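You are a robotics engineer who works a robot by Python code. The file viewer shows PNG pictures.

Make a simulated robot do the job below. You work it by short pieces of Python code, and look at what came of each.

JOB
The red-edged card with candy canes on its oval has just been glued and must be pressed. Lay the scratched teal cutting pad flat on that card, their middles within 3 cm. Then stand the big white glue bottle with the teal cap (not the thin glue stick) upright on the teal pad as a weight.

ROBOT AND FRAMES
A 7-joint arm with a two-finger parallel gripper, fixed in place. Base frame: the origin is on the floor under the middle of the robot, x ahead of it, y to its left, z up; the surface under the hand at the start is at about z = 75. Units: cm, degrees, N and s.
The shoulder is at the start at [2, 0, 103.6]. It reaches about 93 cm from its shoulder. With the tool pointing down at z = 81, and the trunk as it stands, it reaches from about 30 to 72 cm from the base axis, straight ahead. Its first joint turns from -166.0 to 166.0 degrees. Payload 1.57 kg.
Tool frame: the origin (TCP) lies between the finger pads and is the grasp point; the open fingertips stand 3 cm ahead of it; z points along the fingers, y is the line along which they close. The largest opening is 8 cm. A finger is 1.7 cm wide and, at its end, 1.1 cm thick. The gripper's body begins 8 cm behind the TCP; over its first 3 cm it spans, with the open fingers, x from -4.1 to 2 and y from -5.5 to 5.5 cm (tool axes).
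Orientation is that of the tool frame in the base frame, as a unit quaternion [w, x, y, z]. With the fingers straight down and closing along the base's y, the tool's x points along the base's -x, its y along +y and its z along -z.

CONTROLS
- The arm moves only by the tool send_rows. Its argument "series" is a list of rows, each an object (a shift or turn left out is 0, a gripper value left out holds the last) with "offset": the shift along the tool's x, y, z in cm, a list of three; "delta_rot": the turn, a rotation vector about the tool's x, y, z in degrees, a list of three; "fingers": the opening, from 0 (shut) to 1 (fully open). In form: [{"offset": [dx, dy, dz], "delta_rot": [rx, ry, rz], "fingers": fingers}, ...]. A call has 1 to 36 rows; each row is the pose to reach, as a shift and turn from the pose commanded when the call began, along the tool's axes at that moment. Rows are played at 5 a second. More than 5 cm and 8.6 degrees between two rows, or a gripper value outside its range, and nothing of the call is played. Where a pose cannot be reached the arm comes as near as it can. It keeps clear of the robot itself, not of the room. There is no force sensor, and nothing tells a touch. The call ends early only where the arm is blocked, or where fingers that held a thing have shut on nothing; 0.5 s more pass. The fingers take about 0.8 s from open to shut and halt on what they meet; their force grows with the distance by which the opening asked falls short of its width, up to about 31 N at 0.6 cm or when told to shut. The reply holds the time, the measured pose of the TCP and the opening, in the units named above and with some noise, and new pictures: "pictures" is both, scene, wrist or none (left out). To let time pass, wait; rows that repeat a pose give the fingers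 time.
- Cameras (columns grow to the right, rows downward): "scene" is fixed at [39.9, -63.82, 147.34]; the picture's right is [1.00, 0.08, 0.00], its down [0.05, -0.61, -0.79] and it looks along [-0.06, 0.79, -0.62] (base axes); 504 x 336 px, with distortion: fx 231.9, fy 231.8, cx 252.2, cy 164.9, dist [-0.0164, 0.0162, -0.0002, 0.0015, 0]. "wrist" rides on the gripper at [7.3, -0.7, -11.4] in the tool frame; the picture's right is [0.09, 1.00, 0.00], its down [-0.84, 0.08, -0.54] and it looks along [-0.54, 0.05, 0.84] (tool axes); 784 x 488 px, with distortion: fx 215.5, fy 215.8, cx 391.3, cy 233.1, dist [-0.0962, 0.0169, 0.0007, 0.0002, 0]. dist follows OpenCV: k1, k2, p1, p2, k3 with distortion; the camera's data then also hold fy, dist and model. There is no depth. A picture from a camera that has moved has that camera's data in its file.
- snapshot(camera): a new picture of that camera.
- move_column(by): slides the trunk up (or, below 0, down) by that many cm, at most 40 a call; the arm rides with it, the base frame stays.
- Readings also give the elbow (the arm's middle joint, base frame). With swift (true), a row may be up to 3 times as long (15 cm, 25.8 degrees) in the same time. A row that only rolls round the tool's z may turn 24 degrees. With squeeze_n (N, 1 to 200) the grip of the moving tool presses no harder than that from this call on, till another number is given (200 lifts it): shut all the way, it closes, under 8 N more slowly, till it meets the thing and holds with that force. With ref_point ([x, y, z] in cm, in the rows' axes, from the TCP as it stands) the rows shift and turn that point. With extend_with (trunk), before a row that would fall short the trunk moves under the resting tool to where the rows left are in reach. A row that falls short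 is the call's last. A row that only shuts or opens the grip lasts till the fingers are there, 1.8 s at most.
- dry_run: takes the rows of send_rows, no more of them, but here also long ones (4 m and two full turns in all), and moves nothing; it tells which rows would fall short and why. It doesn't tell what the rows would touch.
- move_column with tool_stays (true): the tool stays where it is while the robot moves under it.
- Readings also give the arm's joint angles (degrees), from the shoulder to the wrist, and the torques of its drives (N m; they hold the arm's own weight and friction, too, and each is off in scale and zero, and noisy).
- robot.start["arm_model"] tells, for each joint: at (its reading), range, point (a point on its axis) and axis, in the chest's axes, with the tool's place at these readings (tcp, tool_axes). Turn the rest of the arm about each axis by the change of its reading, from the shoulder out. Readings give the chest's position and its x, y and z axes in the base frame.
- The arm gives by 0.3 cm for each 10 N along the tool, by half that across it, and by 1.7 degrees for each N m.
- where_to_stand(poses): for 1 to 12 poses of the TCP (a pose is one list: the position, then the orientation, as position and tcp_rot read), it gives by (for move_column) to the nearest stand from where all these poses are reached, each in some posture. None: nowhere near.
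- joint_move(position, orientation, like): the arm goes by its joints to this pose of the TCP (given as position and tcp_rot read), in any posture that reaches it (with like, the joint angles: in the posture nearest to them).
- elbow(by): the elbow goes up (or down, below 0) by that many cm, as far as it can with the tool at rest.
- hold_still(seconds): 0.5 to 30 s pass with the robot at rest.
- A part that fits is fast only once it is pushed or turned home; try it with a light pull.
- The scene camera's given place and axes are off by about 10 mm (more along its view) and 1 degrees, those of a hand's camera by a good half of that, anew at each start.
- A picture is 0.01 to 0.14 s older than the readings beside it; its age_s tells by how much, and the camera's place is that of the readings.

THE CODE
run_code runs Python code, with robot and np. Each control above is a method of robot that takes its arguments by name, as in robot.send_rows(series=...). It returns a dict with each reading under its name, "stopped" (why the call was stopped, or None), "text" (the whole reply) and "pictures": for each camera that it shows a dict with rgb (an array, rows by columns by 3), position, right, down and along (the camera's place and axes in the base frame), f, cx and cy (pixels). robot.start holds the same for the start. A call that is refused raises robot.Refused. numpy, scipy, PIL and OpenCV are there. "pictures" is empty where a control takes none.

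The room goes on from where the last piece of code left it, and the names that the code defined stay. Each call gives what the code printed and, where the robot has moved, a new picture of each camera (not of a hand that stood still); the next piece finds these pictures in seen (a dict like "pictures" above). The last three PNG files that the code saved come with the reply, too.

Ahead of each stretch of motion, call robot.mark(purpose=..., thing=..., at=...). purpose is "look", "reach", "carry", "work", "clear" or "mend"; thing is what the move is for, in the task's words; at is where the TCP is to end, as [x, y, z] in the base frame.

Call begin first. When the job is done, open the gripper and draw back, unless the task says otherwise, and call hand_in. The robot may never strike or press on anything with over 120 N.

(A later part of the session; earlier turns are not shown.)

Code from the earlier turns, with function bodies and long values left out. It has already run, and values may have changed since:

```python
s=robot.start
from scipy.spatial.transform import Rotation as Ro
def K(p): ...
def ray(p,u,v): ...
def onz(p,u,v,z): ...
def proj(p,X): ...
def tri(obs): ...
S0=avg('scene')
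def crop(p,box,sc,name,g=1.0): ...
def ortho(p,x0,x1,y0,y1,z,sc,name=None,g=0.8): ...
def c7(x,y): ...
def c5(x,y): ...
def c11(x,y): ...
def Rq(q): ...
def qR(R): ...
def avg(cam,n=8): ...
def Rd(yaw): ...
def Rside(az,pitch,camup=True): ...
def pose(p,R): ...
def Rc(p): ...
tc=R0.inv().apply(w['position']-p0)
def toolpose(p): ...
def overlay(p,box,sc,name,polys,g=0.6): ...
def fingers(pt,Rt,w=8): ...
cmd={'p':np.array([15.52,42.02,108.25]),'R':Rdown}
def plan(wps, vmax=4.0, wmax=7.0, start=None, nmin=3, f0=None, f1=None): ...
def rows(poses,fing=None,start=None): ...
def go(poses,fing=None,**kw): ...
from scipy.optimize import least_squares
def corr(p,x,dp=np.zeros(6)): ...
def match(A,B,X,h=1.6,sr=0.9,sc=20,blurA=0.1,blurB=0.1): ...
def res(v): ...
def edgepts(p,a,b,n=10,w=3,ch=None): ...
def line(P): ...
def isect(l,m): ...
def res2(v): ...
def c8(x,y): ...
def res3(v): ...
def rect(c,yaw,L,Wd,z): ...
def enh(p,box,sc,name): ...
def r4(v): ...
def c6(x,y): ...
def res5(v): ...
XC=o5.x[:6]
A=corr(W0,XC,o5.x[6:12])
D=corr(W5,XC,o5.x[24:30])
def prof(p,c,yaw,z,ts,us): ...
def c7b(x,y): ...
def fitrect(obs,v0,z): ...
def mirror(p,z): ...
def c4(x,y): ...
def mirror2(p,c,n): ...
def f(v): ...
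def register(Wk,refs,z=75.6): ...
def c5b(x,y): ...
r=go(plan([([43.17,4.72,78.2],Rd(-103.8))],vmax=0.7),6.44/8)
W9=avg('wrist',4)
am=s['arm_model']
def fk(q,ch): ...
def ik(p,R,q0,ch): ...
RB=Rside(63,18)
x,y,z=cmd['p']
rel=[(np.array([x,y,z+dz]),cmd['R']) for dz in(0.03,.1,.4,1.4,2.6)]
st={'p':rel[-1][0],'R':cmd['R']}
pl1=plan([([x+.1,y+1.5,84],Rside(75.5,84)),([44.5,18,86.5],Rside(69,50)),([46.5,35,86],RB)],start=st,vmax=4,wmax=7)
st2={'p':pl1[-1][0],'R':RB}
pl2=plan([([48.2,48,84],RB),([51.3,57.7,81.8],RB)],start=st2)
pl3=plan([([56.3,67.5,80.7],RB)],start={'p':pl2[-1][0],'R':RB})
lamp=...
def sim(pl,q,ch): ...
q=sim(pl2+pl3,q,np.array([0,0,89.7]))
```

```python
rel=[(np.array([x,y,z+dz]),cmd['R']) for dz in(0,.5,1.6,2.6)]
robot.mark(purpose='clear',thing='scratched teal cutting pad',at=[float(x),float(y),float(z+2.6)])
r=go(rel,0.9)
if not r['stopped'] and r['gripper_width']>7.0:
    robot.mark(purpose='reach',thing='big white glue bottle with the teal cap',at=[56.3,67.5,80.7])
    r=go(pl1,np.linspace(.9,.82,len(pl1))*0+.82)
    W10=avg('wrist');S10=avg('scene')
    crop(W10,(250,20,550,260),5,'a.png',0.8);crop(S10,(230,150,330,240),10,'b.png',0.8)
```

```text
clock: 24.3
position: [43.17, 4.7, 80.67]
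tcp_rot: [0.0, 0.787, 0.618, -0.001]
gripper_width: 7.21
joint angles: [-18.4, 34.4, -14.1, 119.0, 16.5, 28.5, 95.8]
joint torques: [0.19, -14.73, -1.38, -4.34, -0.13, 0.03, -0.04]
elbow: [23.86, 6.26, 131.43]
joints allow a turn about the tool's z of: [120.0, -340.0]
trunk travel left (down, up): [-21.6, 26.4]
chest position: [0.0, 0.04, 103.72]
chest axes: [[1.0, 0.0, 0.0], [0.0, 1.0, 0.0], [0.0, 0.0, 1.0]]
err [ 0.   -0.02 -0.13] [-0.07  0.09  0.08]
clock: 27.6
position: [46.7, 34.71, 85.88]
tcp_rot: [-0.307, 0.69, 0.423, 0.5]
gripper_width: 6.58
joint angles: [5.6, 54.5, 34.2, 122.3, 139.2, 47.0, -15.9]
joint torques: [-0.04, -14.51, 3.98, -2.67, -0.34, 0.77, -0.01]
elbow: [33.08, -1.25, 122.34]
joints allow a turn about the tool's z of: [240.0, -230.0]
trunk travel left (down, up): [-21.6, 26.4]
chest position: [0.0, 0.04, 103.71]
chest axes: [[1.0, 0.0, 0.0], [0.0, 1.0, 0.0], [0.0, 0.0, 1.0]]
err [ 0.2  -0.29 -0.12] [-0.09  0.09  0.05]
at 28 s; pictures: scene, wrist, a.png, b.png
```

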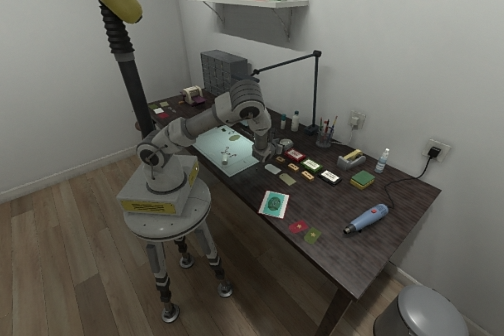

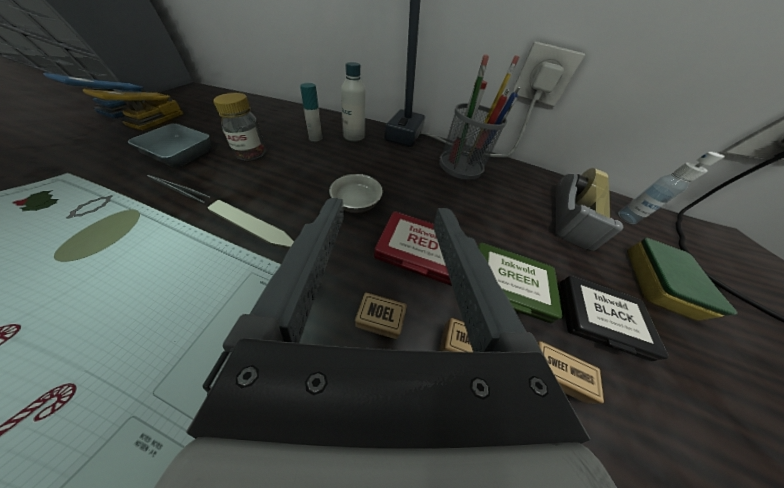

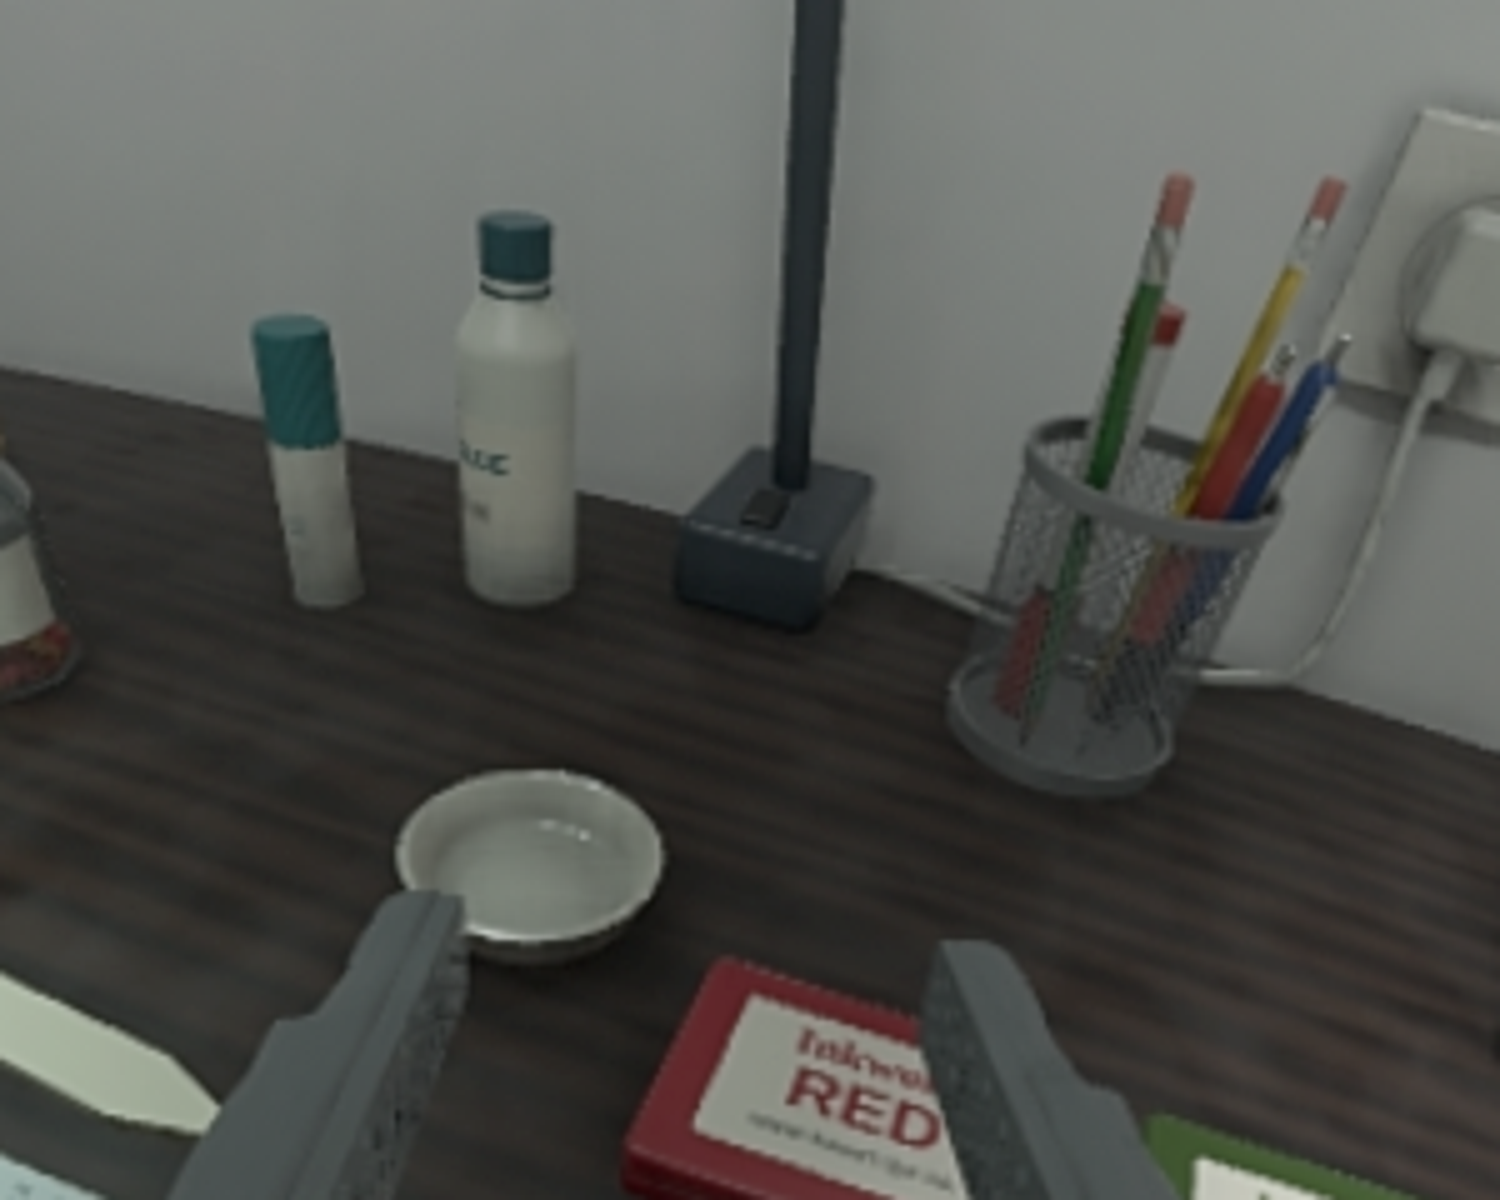

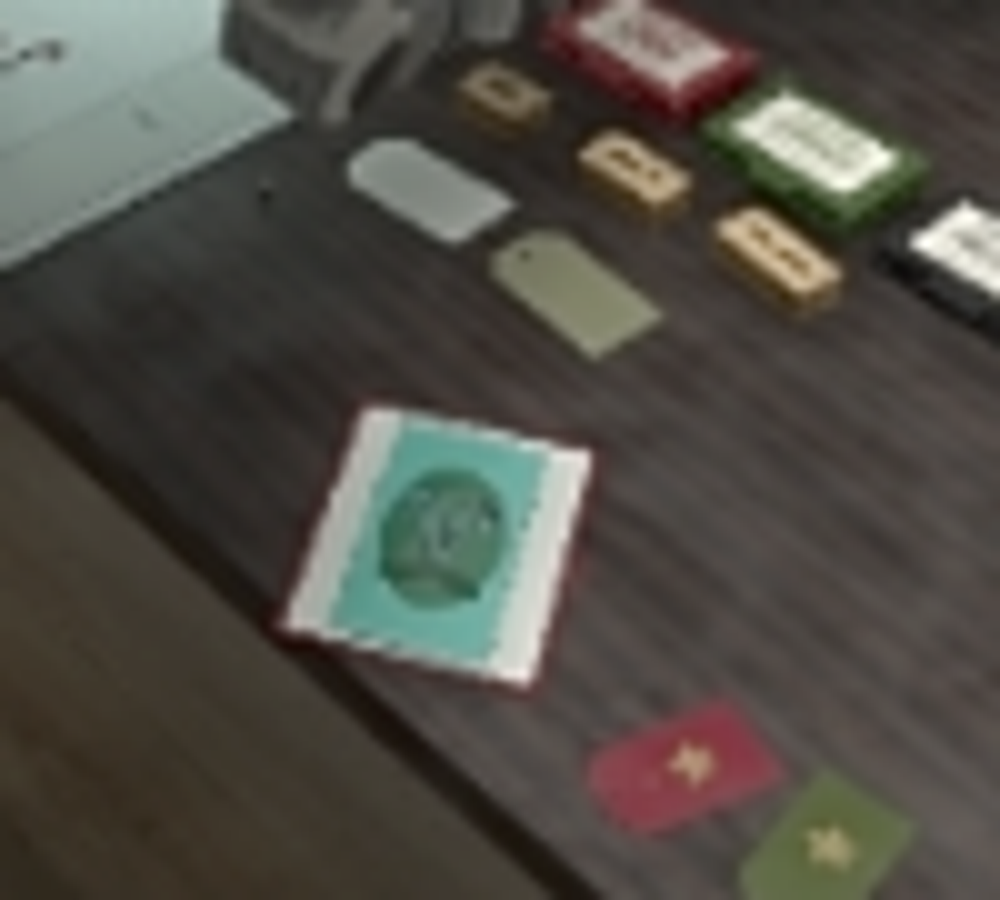

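```python
C10=corr(W10,XC)
def cA(x,y): return (250+(x+.5)/5-.5,20+(y+.5)/5-.5)
print('cap',tri([(A,170+1210/4-.4,180+596/4-.4),(C10,*cA(516,219))]))
print('stick',tri([(D,550+650/5-.4,230+622/5-.4),(C10,*cA(290,325))]))
fb=onz(C10,*cA(523,604),75);print('front base',fb,'stick',onz(C10,*cA(330,606),75))
l,rr=ray(C10,*cA(458,430)),ray(C10,*cA(577,430));print('dia',np.arccos(l@rr)*np.linalg.norm(np.array([56.3,67.5,81])-C10['position']))
r=robot.move_column(by=-15,tool_stays=True);print(r['text'])
```

```text
cap (array([54.79, 67.01, 87.77]), [array([0.04, 0.81]), array([-0.67,  1.15])])
stick (array([47.79, 69.  , 84.53]), [array([1.46, 1.01]), array([0.05, 0.93])])
front base [54.81 66.6  75.  ] stick [47.7  68.57 75.  ]
dia 4.285456818555067
clock: 30.4
position: [46.7, 34.86, 85.86]
tcp_rot: [-0.307, 0.69, 0.423, 0.5]
gripper_width: 6.58
joint angles: [15.5, 32.7, 47.4, 124.8, 134.7, 33.4, 3.9]
joint torques: [0.16, -11.1, 3.23, -4.98, 0.08, 0.96, -0.1]
elbow: [23.07, -3.02, 117.48]
trunk travel left (down, up): [-6.6, 41.4]
chest position: [-0.01, 0.0, 88.67]
chest axes: [[1.0, 0.0, 0.0], [0.0, 1.0, 0.0], [0.0, 0.0, 1.0]]
at 30 s; pictures: scene, wrist
```

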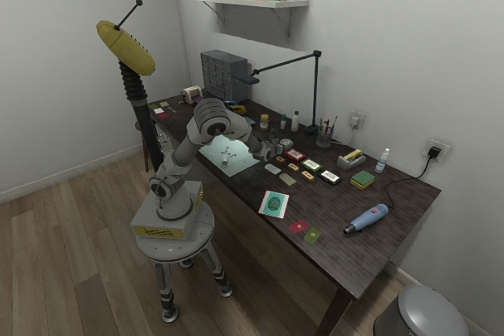

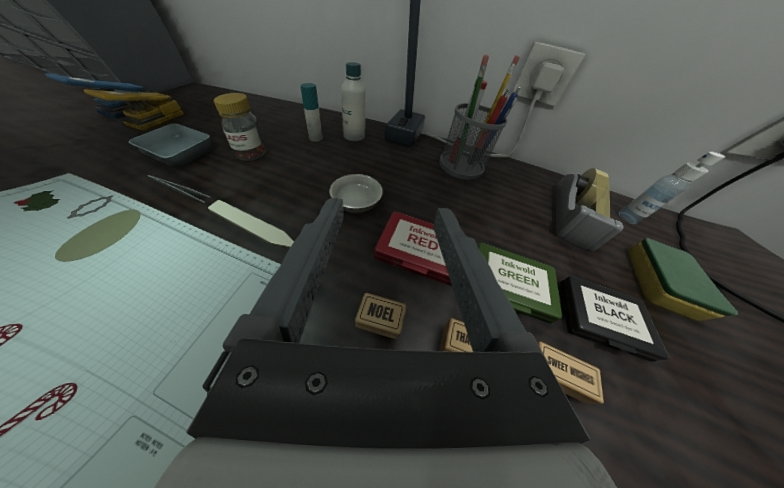

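```python
cmd['p']=(cmd['p']+np.array(r['position']))/2
pl2=plan([([48.0,49,83.8],RB),([51.2,59.8,81.6],RB)])
st={'p':pl2[-1][0],'R':RB};pl3=plan([([55.5,68.4,80.7],RB)],start=st,vmax=2)
sim(pl2+pl3,np.array(r['joint angles']),np.array([0,0,88.7]))
d=robot.dry_run(series=rows(pl2+pl3));print(d['text'])
if 'every row' in d['text']:
    r=go(pl2,.82)
    W11=avg('wrist');S11=avg('scene')
    crop(W11,(230,0,550,260),5,'a.png',0.8);crop(S11,(220,60,340,170),9,'b.png',0.8)
```

```text
[46.61 35.86 85.81] [ 12.  32.  45. 124. 136.  34.   4.] [ 23.  -2. 118.] 23.4
[46.7  38.11 85.51] [  6.  33.  42. 122. 140.  34.   3.] [ 24.  -0. 118.] 22.3
[46.98 41.54 85.02] [ -1.  35.  39. 118. 145.  33.   0.] [ 25.   3. 117.] 21.1
[47.4  44.95 84.48] [ -8.  37.  35. 113. 149.  32.  -1.] [ 25.   5. 116.] 20.0
[47.9  48.35 83.91] [-14.  40.  33. 108. 152.  31.  -2.] [ 26.   8. 115.] 19.1
[48.54 51.71 83.3 ] [-19.  43.  30. 102. 154.  29.  -3.] [ 27.  10. 113.] 19.0
[49.47 54.99 82.65] [-24.  46.  28.  96. 155.  27.  -3.] [ 27.  13. 111.] 19.6
[50.39 57.68 82.08] [-27.  50.  26.  89. 156.  24.  -2.] [ 27.  15. 110.] 19.0
[51.   59.27 81.72] [-29.  52.  25.  85. 155.  23.  -1.] [ 28.  16. 109.] 18.4
[51.2 59.8 81.6] [-30.  52.  25.  84. 155.  22.  -0.] [ 28.  17. 108.] 18.2
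[51.41 60.23 81.56] [-31.  53.  24.  82. 154.  22.   1.] [ 28.  17. 108.] 18.0
[51.93 61.26 81.45] [-32.  54.  24.  79. 153.  21.   2.] [ 28.  18. 107.] 17.8
[52.72 62.85 81.28] [-33.  57.  24.  74. 152.  18.   3.] [ 28.  19. 106.] 17.6
[53.52 64.44 81.11] [-34.  60.  24.  69. 150.  15.   5.] [ 28.  20. 104.] 17.5
[54.31 66.02 80.95] [-35.  63.  26.  63. 147.  12.   6.] [ 29.  20. 102.] 17.7
[54.97 67.34 80.81] [-36.  66.  28.  57. 144.   9.   7.] [ 29.  21. 101.] 18.1
[55.37 68.14 80.73] [-36.  68.  30.  53. 141.   7.   7.] [29. 22. 99.] 18.6
[55.5 68.4 80.7] [-36.  69.  31.  52. 140.   6.   8.] [29. 22. 99.] 18.7
every row is in reach
clock: 32.8
position: [51.15, 59.75, 81.42]
tcp_rot: [-0.308, 0.69, 0.424, 0.499]
gripper_width: 6.58
joint angles: [-29.7, 52.6, 25.5, 83.8, 155.3, 22.3, -1.5]
joint torques: [-0.22, -19.05, 2.83, -6.6, 0.06, 0.96, -0.12]
elbow: [27.69, 16.46, 108.0]
joints allow a turn about the tool's z of: [190.0, -280.0]
trunk travel left (down, up): [-6.6, 41.4]
chest position: [-0.01, 0.0, 88.62]
chest axes: [[1.0, 0.0, 0.0], [0.0, 1.0, 0.0], [0.0, 0.0, 1.0]]
err [-0.05 -0.05 -0.18] [-0.12  0.18  0.22]
at 33 s; pictures: scene, wrist, a.png, b.png
```

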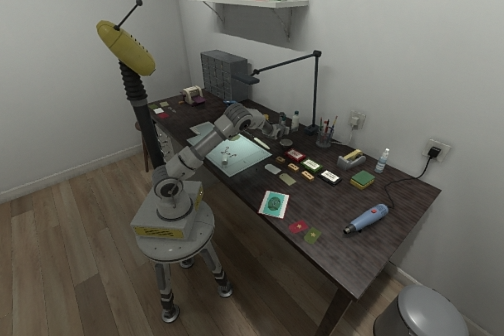

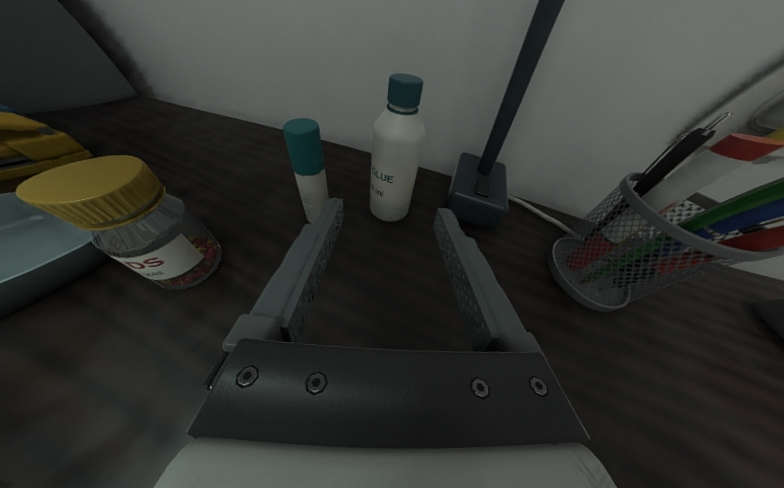

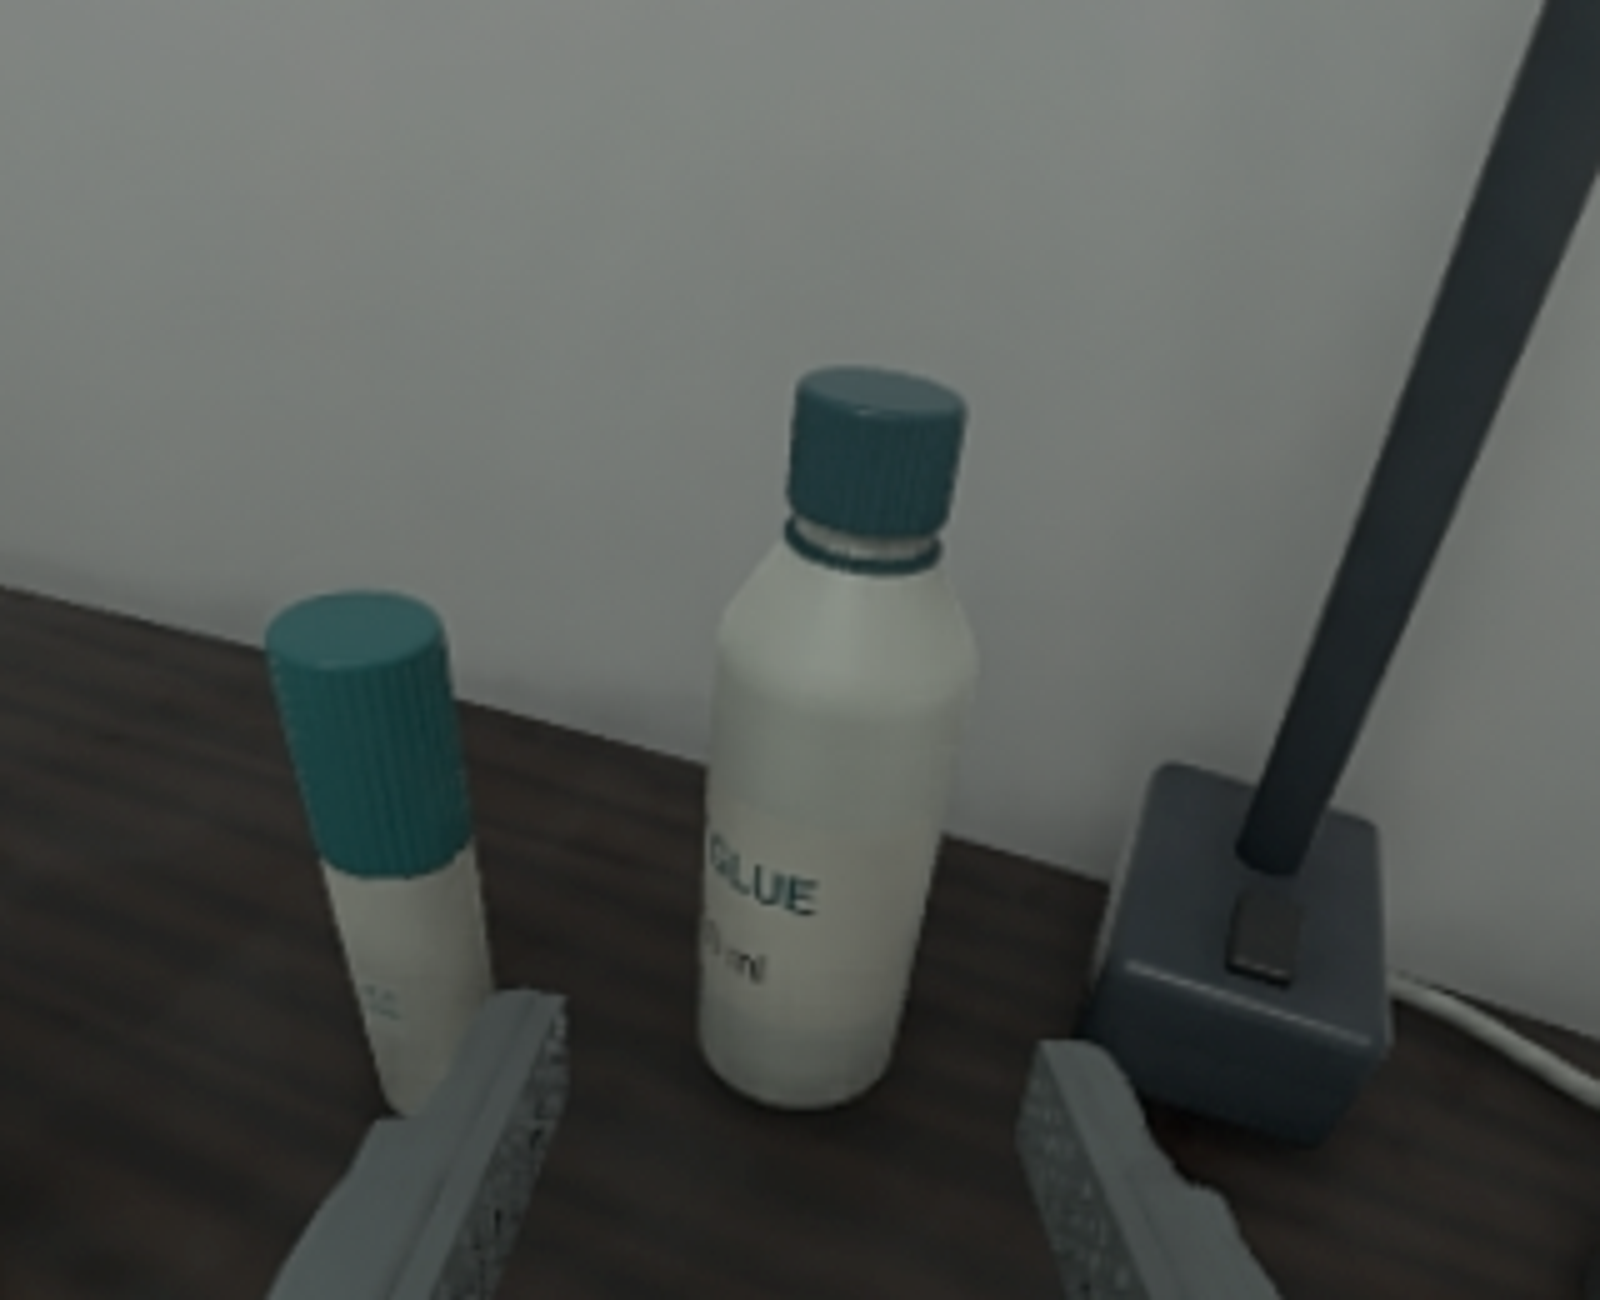

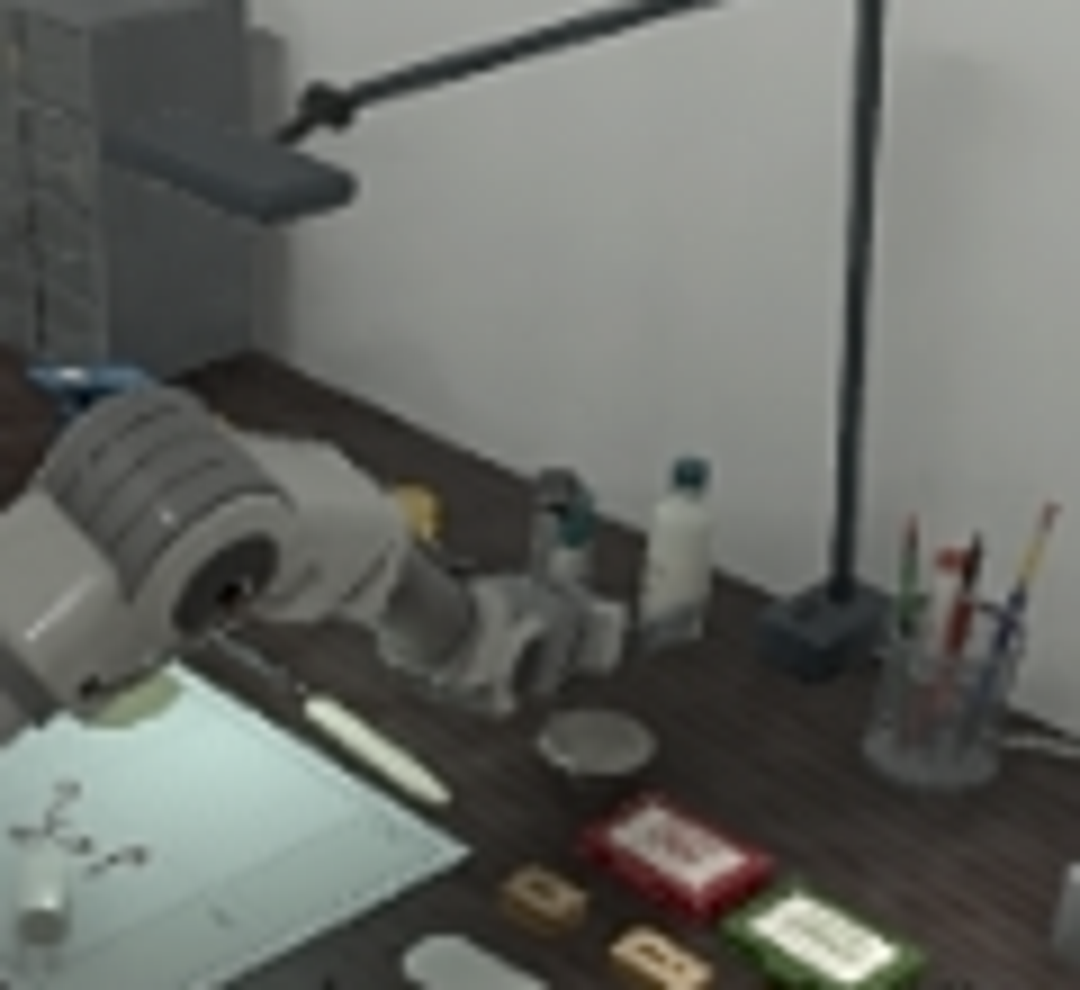

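```python
C11=corr(W11,XC)
def cB(x,y): return (230+(x+.5)/5-.5,(y+.5)/5-.5)
cap=tri([(C10,*cA(516,219)),(C11,*cB(881,391))]);print(cap)
stk=tri([(C10,*cA(290,325)),(C11,*cB(355,630))]);print(stk)
Q=np.array([onz(C11,*cB(*k),75.1) for k in[(703,1055),(730,1088),(790,1108),(850,1098),(885,1070)]]);print(Q)
oc=least_squares(lambda v:np.linalg.norm(Q[:,:2]-v[:2],axis=1)-v[2],[55.4,68,2.1]);print(oc.x)
u=np.array([np.cos(np.radians(63)),np.sin(np.radians(63)),0]);n=np.array([-u[1],u[0],0]);P=np.array(r['position'])
for nm,X in(('cap',cap[0]),('base',np.r_[oc.x[:2],75]),('stick',stk[0])):print(nm,(X-P)@u,(X-P)@n)
def circ(c,rad,z): a=np.linspace(0,2*np.pi,40);return np.c_[c[0]+rad*np.cos(a),c[1]+rad*np.sin(a),np.full(40,z)]
overlay(C11,(280,50,500,260),5,'a.png',[circ(oc.x,2.15,z) for z in(75,81,84)]+[circ(oc.x,1.2,87.5)])
```

```text
(array([55.07, 67.52, 87.84]), [array([ 0.02, -0.12]), array([-0.07,  0.28])])
(array([47.87, 69.3 , 84.57]), [array([0.15, 0.05]), array([-0.34, -0.1 ])])
[[53.16 68.24 75.1 ]
 [53.33 67.12 75.1 ]
 [54.29 66.15 75.1 ]
 [55.63 65.97 75.1 ]
 [56.74 66.45 75.1 ]]
[55.29 68.06  2.15]
cap 8.704200204556262 0.031117028014058173
base 9.286995492670776 0.08437467520825821
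stick 7.020427733164065 7.256548752256329
at 33 s; pictures: a.png
```

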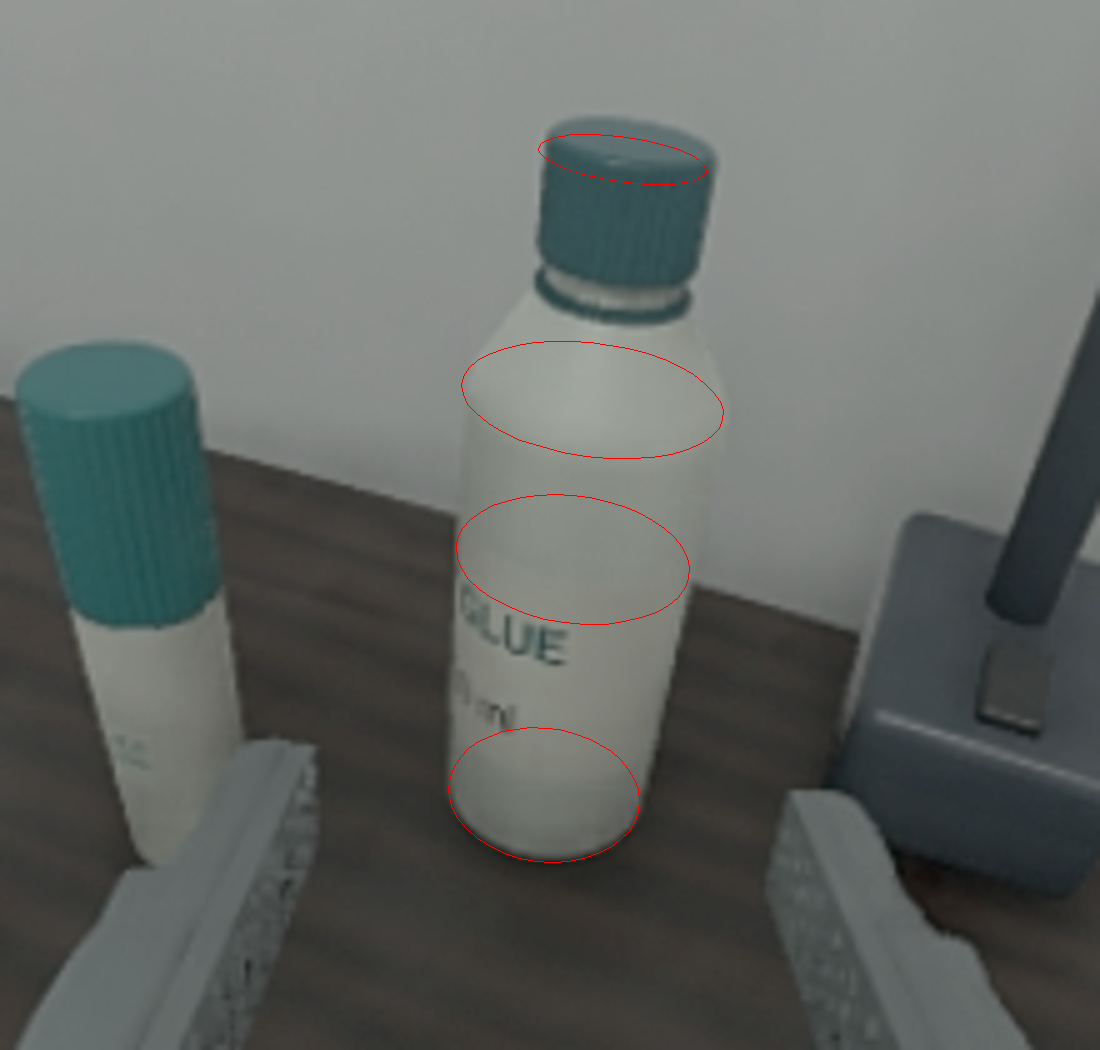

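```python
pl3=plan([([55.2,67.65,81.1],RB)],vmax=2)
r=go(pl3+[pl3[-1],pl3[-1]],[.82]*len(pl3)+[4.0/8]*2)
W12=avg('wrist');S12=avg('scene')
crop(W12,(230,0,550,340),4,'a.png',0.8)
```

```text
clock: 35.7
position: [55.21, 67.54, 81.07]
tcp_rot: [-0.308, 0.69, 0.422, 0.501]
gripper_width: 4.07
joint angles: [-35.4, 66.8, 29.1, 55.2, 140.9, 7.7, 8.9]
joint torques: [0.22, -22.45, 3.13, -6.68, -0.01, 0.87, -0.06]
elbow: [29.04, 21.03, 100.15]
joints allow a turn about the tool's z of: [190.0, -290.0]
trunk travel left (down, up): [-6.6, 41.4]
chest position: [-0.01, 0.0, 88.66]
chest axes: [[1.0, 0.0, 0.0], [0.0, 1.0, 0.0], [0.0, 0.0, 1.0]]
err [ 0.01 -0.11 -0.03] [ 0.1   0.09 -0.01]
at 36 s; pictures: scene, wrist, a.png
```

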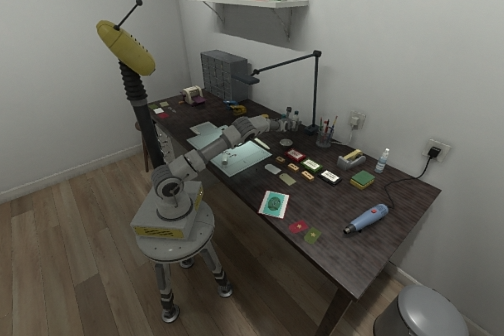

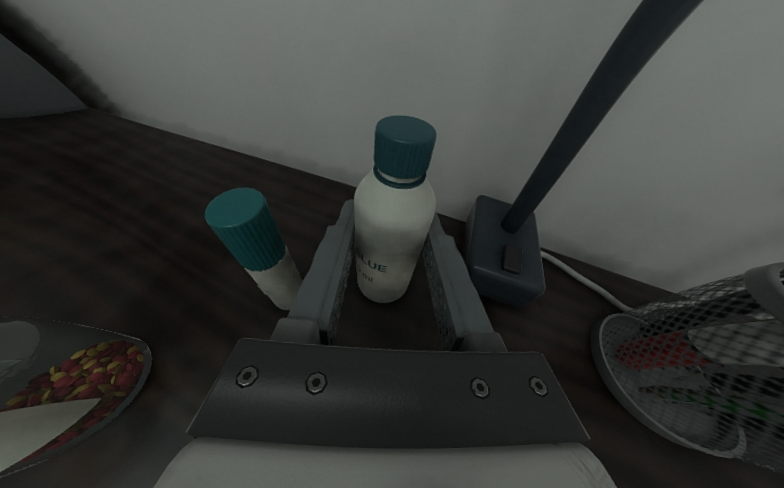

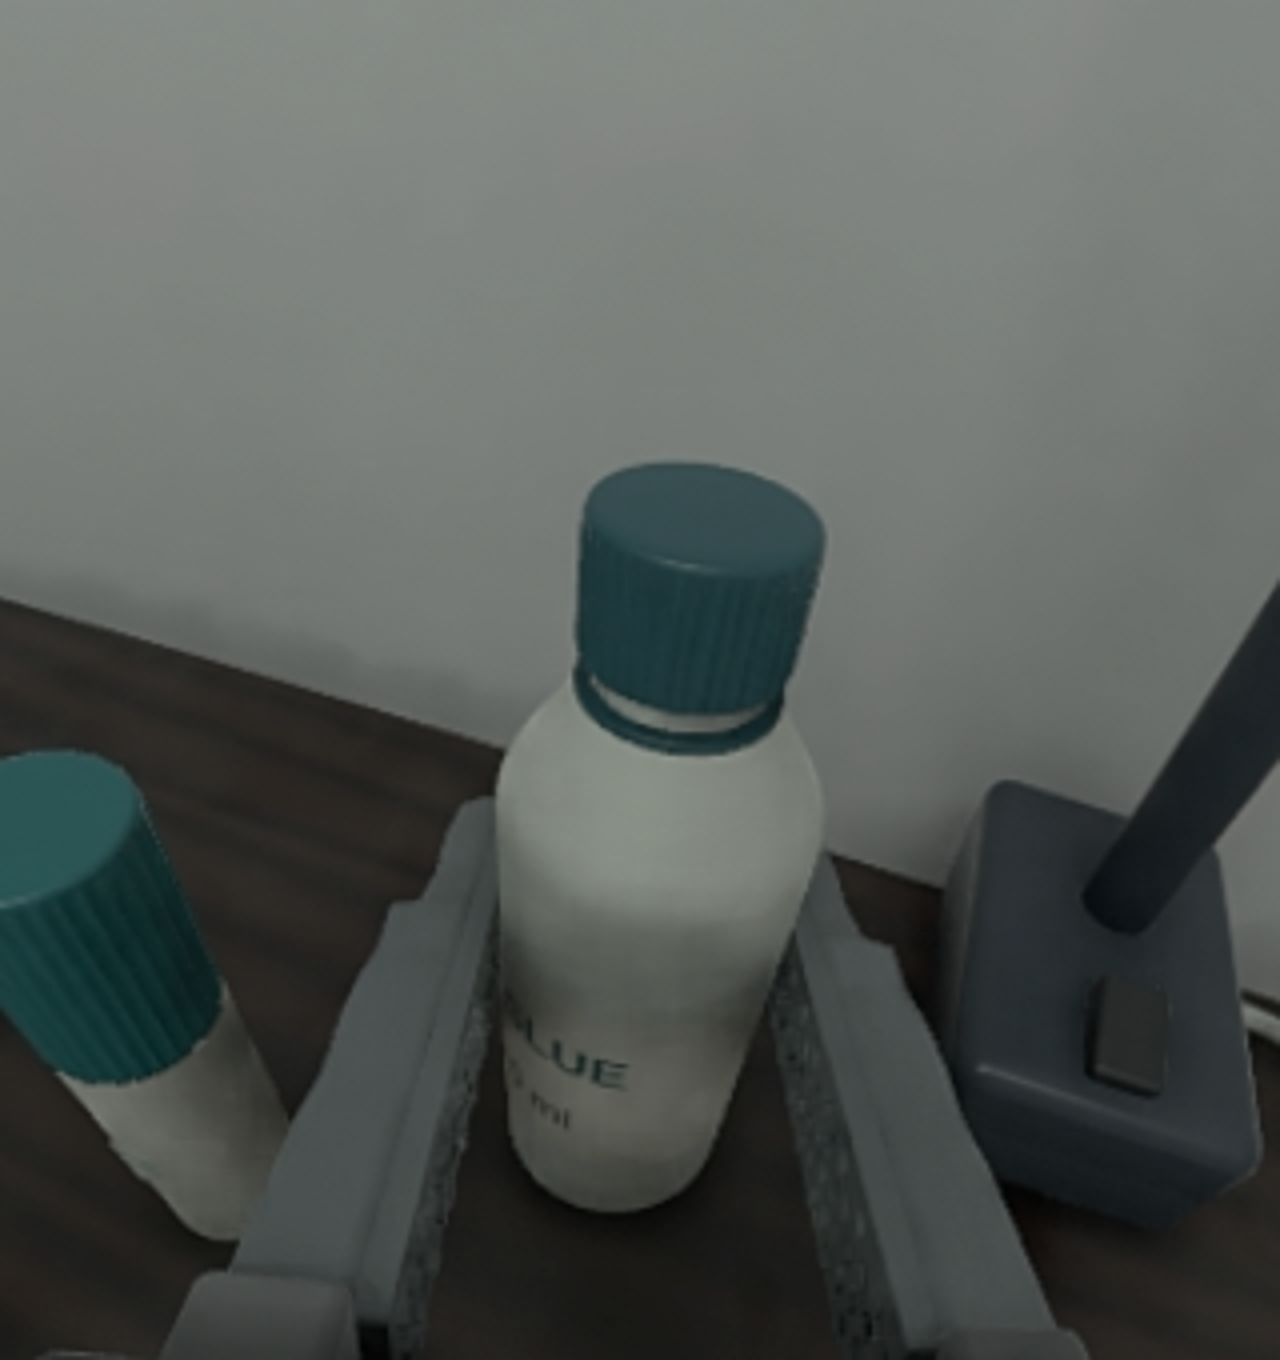

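```python
C12=corr(W12,XC)
capb=tri([(C10,*cA(516,219)),(C11,*cB(881,391)),(C12,230+704/4-.4,518/4-.4)]);print(capb)
Q=np.array([onz(C12,230+a/4-.4,b/4-.4,75.2) for a,b in[(514,1150),(550,1195),(610,1213),(670,1195),(708,1145)]])
oc=least_squares(lambda v:np.linalg.norm(Q[:,:2]-v[:2],axis=1)-v[2],[55.4,68,2.1]);print(oc.x)
RP=Rside(55,18)
x,y,z=cmd['p']
pl4=plan([([x-.3,y-.5,z+2.5],RB),([52.8,62,86],RB),([49,40,87],Rside(61,18)),([44.6,13,86],Rside(56,18)),([43.1,4.5,83.6],RP)],vmax=3.3)
st={'p':pl4[-1][0],'R':RP};pl5=plan([([43.1,4.5,81.5],RP)],start=st,vmax=1);pl6=plan([([38,-2.8,85],RP),([36,-6,92],RP)],start={'p':pl5[-1][0],'R':RP})
sim(pl4+pl5+pl6,np.array(r['joint angles']),np.array([0,0,88.7]))
print(len(pl4),robot.dry_run(series=rows(pl4+pl5[-1:]+pl6))['text'])
```

```text
(array([54.89, 67.16, 87.89]), [array([-0.38,  0.04]), array([0.18, 0.98]), array([ 1.3 , -1.83])])
[55.12 67.75  2.1 ]
[55.15 67.59 81.94] [-36.  66.  29.  56. 141.   7.  10.] [ 29.  21. 101.] 17.7
[54.81 66.99 83.86] [-35.  63.  28.  58. 141.   7.  11.] [ 28.  20. 103.] 16.6
[53.69 64.51 85.39] [-34.  56.  25.  68. 144.  11.  11.] [ 27.  19. 106.] 15.6
[52.69 61.6  86.04] [-33.  51.  23.  77. 146.  16.  12.] [ 26.  17. 109.] 15.7
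[51.97 58.55 86.32] [-31.  46.  21.  84. 146.  20.  12.] [ 26.  16. 111.] 16.5
[51.37 55.46 86.54] [-29.  43.  20.  91. 146.  23.  13.] [ 25.  14. 113.] 17.6
[50.85 52.35 86.71] [-27.  39.  19.  97. 145.  26.  14.] [ 24.  12. 115.] 17.3
[50.38 49.24 86.84] [-24.  36.  19. 103. 143.  29.  15.] [ 23.  11. 116.] 17.7
[49.93 46.12 86.93] [-22.  33.  18. 108. 141.  32.  17.] [ 22.   9. 117.] 18.7
[49.48 43.   86.98] [-20.  30.  17. 112. 138.  35.  19.] [ 21.   8. 118.] 20.1
[48.98 39.89 87.  ] [-17.  28.  15. 117. 136.  38.  20.] [ 20.   7. 119.] 21.6
[48.47 36.78 86.99] [-15.  25.  14. 121. 133.  41.  21.] [ 20.   6. 120.] 22.9
[47.96 33.67 86.95] [-13.  23.  12. 125. 131.  44.  22.] [ 19.   5. 121.] 24.5
[47.46 30.56 86.88] [-11.  21.  10. 128. 128.  47.  23.] [ 18.   4. 121.] 26.4
[46.96 27.44 86.79] [ -8.  20.   8. 131. 124.  50.  24.] [ 17.   3. 121.] 28.6
[46.46 24.33 86.67] [ -5.  18.   6. 133. 121.  53.  25.] [ 16.   2. 122.] 30.9
[45.96 21.22 86.52] [ -2.  17.   4. 135. 117.  56.  25.] [ 16.   1. 122.] 33.3
[45.46 18.12 86.35] [  1.  17.   1. 137. 113.  59.  25.] [ 16.  -0. 122.] 35.9
[44.94 15.01 86.15] [  4.  16.  -1. 138. 108.  62.  26.] [ 15.  -1. 122.] 38.5
[44.41 11.92 85.87] [  8.  17.  -3. 139. 104.  65.  26.] [ 15.  -2. 122.] 41.3
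[43.89  8.9  85.14] [ 11.  18.  -6. 139. 100.  68.  25.] [ 16.  -3. 122.] 44.1
[43.45  6.45 84.3 ] [ 14.  20.  -7. 138.  97.  70.  23.] [ 17.  -4. 121.] 46.6
[43.19  4.99 83.77] [ 16.  21.  -8. 138.  95.  72.  23.] [ 17.  -5. 121.] 48.0
[43.1  4.5 83.6] [ 17.  21.  -8. 138.  94.  72.  22.] [ 17.  -5. 121.] 48.5
[43.1   4.5  83.37] [ 18.  22.  -7. 138.  94.  72.  22.] [ 18.  -5. 121.] 48.6
[43.1  4.5 82.8] [ 18.  23.  -7. 138.  95.  72.  21.] [ 18.  -6. 121.] 48.8
[43.1   4.5  82.08] [ 19.  24.  -6. 138.  95.  72.  19.] [ 19.  -6. 120.] 49.1
[43.1   4.5  81.64] [ 19.  25.  -6. 138.  95.  72.  19.] [ 19.  -6. 120.] 49.2
[43.1  4.5 81.5] [ 19.  25.  -6. 138.  95.  72.  18.] [ 19.  -6. 120.] 49.3
[42.59  3.79 81.59] [ 20.  25.  -6. 138.  94.  73.  18.] [ 19.  -7. 120.] 49.8
[41.37  2.07 82.  ] [ 23.  24.  -7. 139.  90.  74.  19.] [ 18.  -7. 120.] 50.8
[39.6  -0.43 83.15] [ 27.  22. -10. 139.  85.  77.  20.] [ 16.  -8. 121.] 51.4
[38.05 -2.72 84.92] [ 30.  19. -12. 138.  79.  79.  23.] [ 14.  -8. 122.] 51.8
[36.93 -4.46 87.44] [ 32.  15. -13. 137.  75.  81.  28.] [ 12.  -7. 123.] 51.9
[36.31 -5.44 89.91] [ 34.  11. -13. 136.  72.  83.  32.] [ 10.  -6. 123.] 51.9
[36.06 -5.88 91.47] [ 35.   9. -13. 135.  71.  84.  35.] [  9.  -6. 124.] 51.9
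[36. -6. 92.] [ 36.   9. -12. 134.  70.  85.  36.] [  9.  -6. 124.] 51.9
24 every row is in reach
at 36 s; pictures: scene, wrist
```

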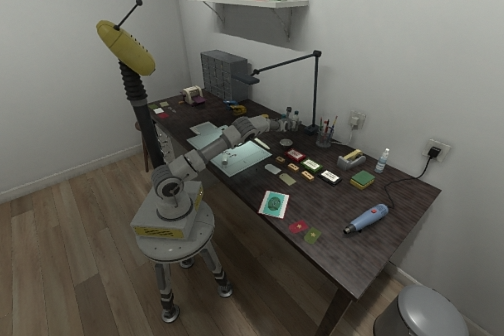

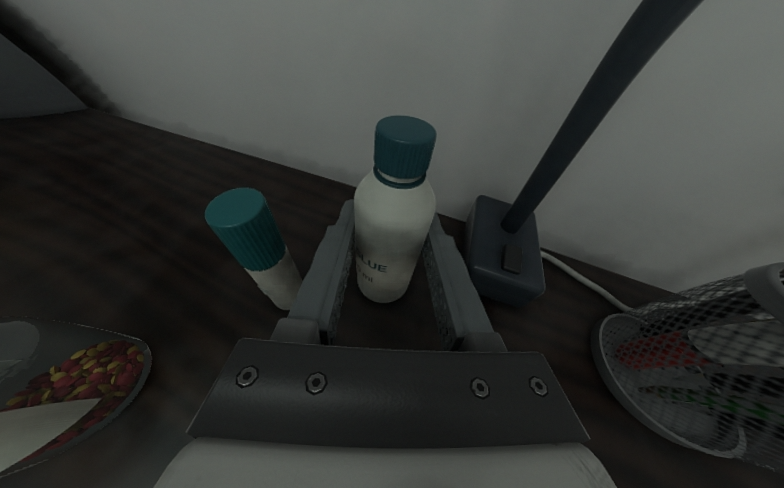

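```python
RP=RB
pl4=plan([([x-.3,y-.5,z+2.5],RB),([52.8,62,86],RB),([49,40,87],RB),([44.6,13,86],RB),([43.15,4.5,83.6],RP)],vmax=3.3)
st={'p':pl4[-1][0],'R':RP};pl5=plan([([43.1,4.5,81.5],RP)],start=st,vmax=1);pl6=plan([([39,-3.5,85],RP),([37.5,-6.5,92],RP)],start={'p':pl5[-1][0],'R':RP})
d=robot.dry_run(series=rows(pl4+pl5[-1:]+pl6));print(d['text'])
if 'every row' in d['text']:
    r=go([(cmd['p'],cmd['R'])],3.62/8)
    if r['gripper_width']>3.85:
        robot.mark(purpose='carry',thing='big white glue bottle with the teal cap',at=[43.15,4.5,81.5])
        r=go(pl4,3.62/8)
    W13=avg('wrist');S13=avg('scene')
    crop(W13,(250,90,530,360),4,'a.png',0.8);crop(S13,(230,150,330,240),10,'b.png',0.8)
```

```text
every row is in reach
clock: 36.6
position: [55.18, 67.53, 81.07]
tcp_rot: [-0.309, 0.69, 0.424, 0.499]
gripper_width: 4.05
joint angles: [-35.5, 66.7, 28.9, 55.4, 141.1, 7.8, 9.0]
joint torques: [0.0, -22.88, 2.87, -6.47, 0.06, 0.9, -0.07]
elbow: [28.91, 21.32, 100.02]
joints allow a turn about the tool's z of: [190.0, -290.0]
trunk travel left (down, up): [-6.6, 41.4]
chest position: [-0.01, 0.0, 88.66]
chest axes: [[1.0, 0.0, 0.0], [0.0, 1.0, 0.0], [0.0, 0.0, 1.0]]
err [-0.02 -0.12 -0.03] [-0.04  0.23  0.28]
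clock: 41.9
position: [43.09, 4.44, 83.66]
tcp_rot: [-0.308, 0.69, 0.423, 0.5]
gripper_width: 4.05
joint angles: [31.5, 24.0, 7.3, 132.0, 82.9, 70.0, 25.9]
joint torques: [0.12, -11.47, 0.93, -4.3, 0.61, 0.98, -0.09]
elbow: [17.56, -8.9, 120.4]
joints allow a turn about the tool's z of: [140.0, -200.0]
trunk travel left (down, up): [-6.6, 41.4]
chest position: [-0.0, 0.0, 88.65]
chest axes: [[1.0, 0.0, -0.0001], [0.0, 1.0, 0.0], [0.0001, 0.0, 1.0]]
err [-0.06 -0.06  0.06] [-0.01  0.14  0.11]
at 42 s; pictures: scene, wrist, a.png, b.png
```

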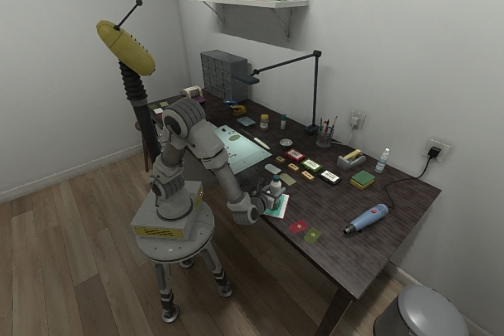

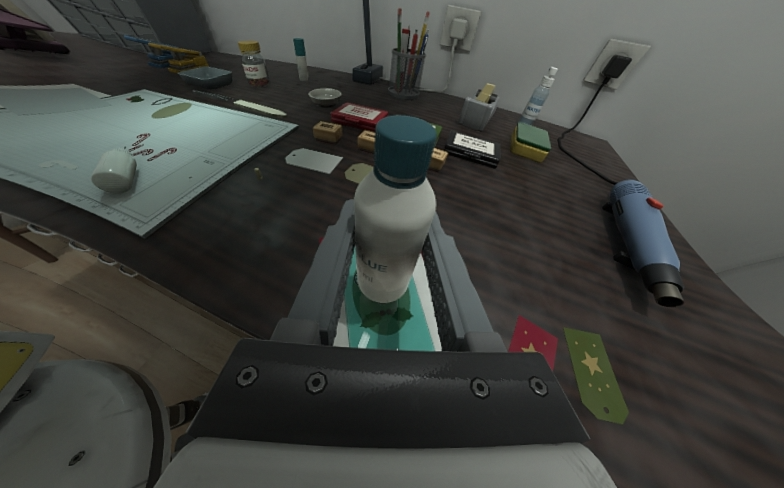

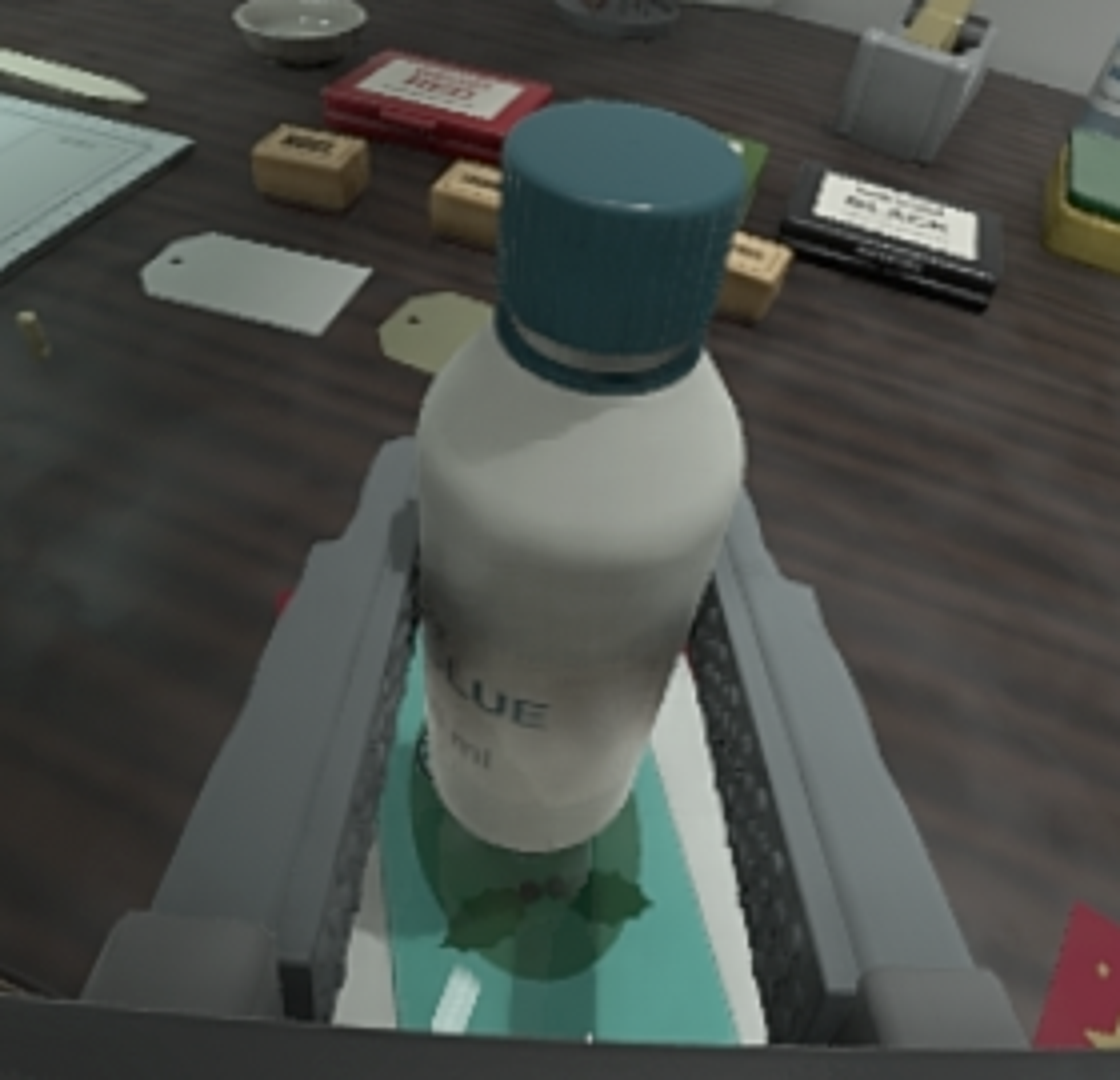

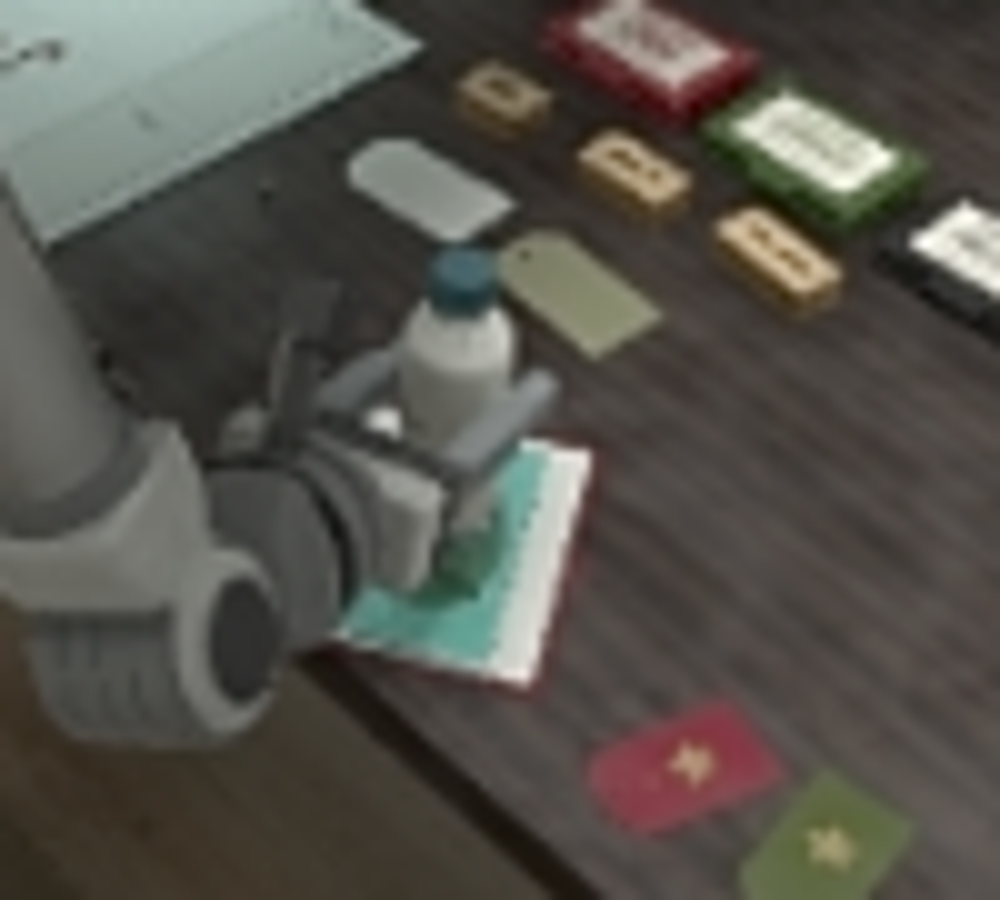

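```python
r=go(plan([([43.22,4.55,81.38],RP)],vmax=0.9),3.62/8)
W14=avg('wrist',4);S14=avg('scene',4)
crop(W14,(310,200,460,360),7,'a.png',0.8)
```

```text
clock: 43.3
position: [43.27, 4.48, 81.48]
tcp_rot: [-0.307, 0.69, 0.423, 0.5]
gripper_width: 4.05
joint angles: [31.3, 27.5, 7.3, 132.0, 84.1, 69.2, 22.1]
joint torques: [-0.2, -10.47, 0.69, -2.32, 0.09, 0.36, -0.09]
elbow: [18.89, -9.9, 118.93]
joints allow a turn about the tool's z of: [150.0, -190.0]
trunk travel left (down, up): [-6.6, 41.4]
chest position: [-0.02, 0.0, 88.66]
chest axes: [[1.0, 0.0, 0.0001], [0.0, 1.0, 0.0], [-0.0001, 0.0, 1.0]]
err [ 0.05 -0.07  0.1 ] [-0.09  0.09  0.05]
at 43 s; pictures: scene, wrist, a.png
```

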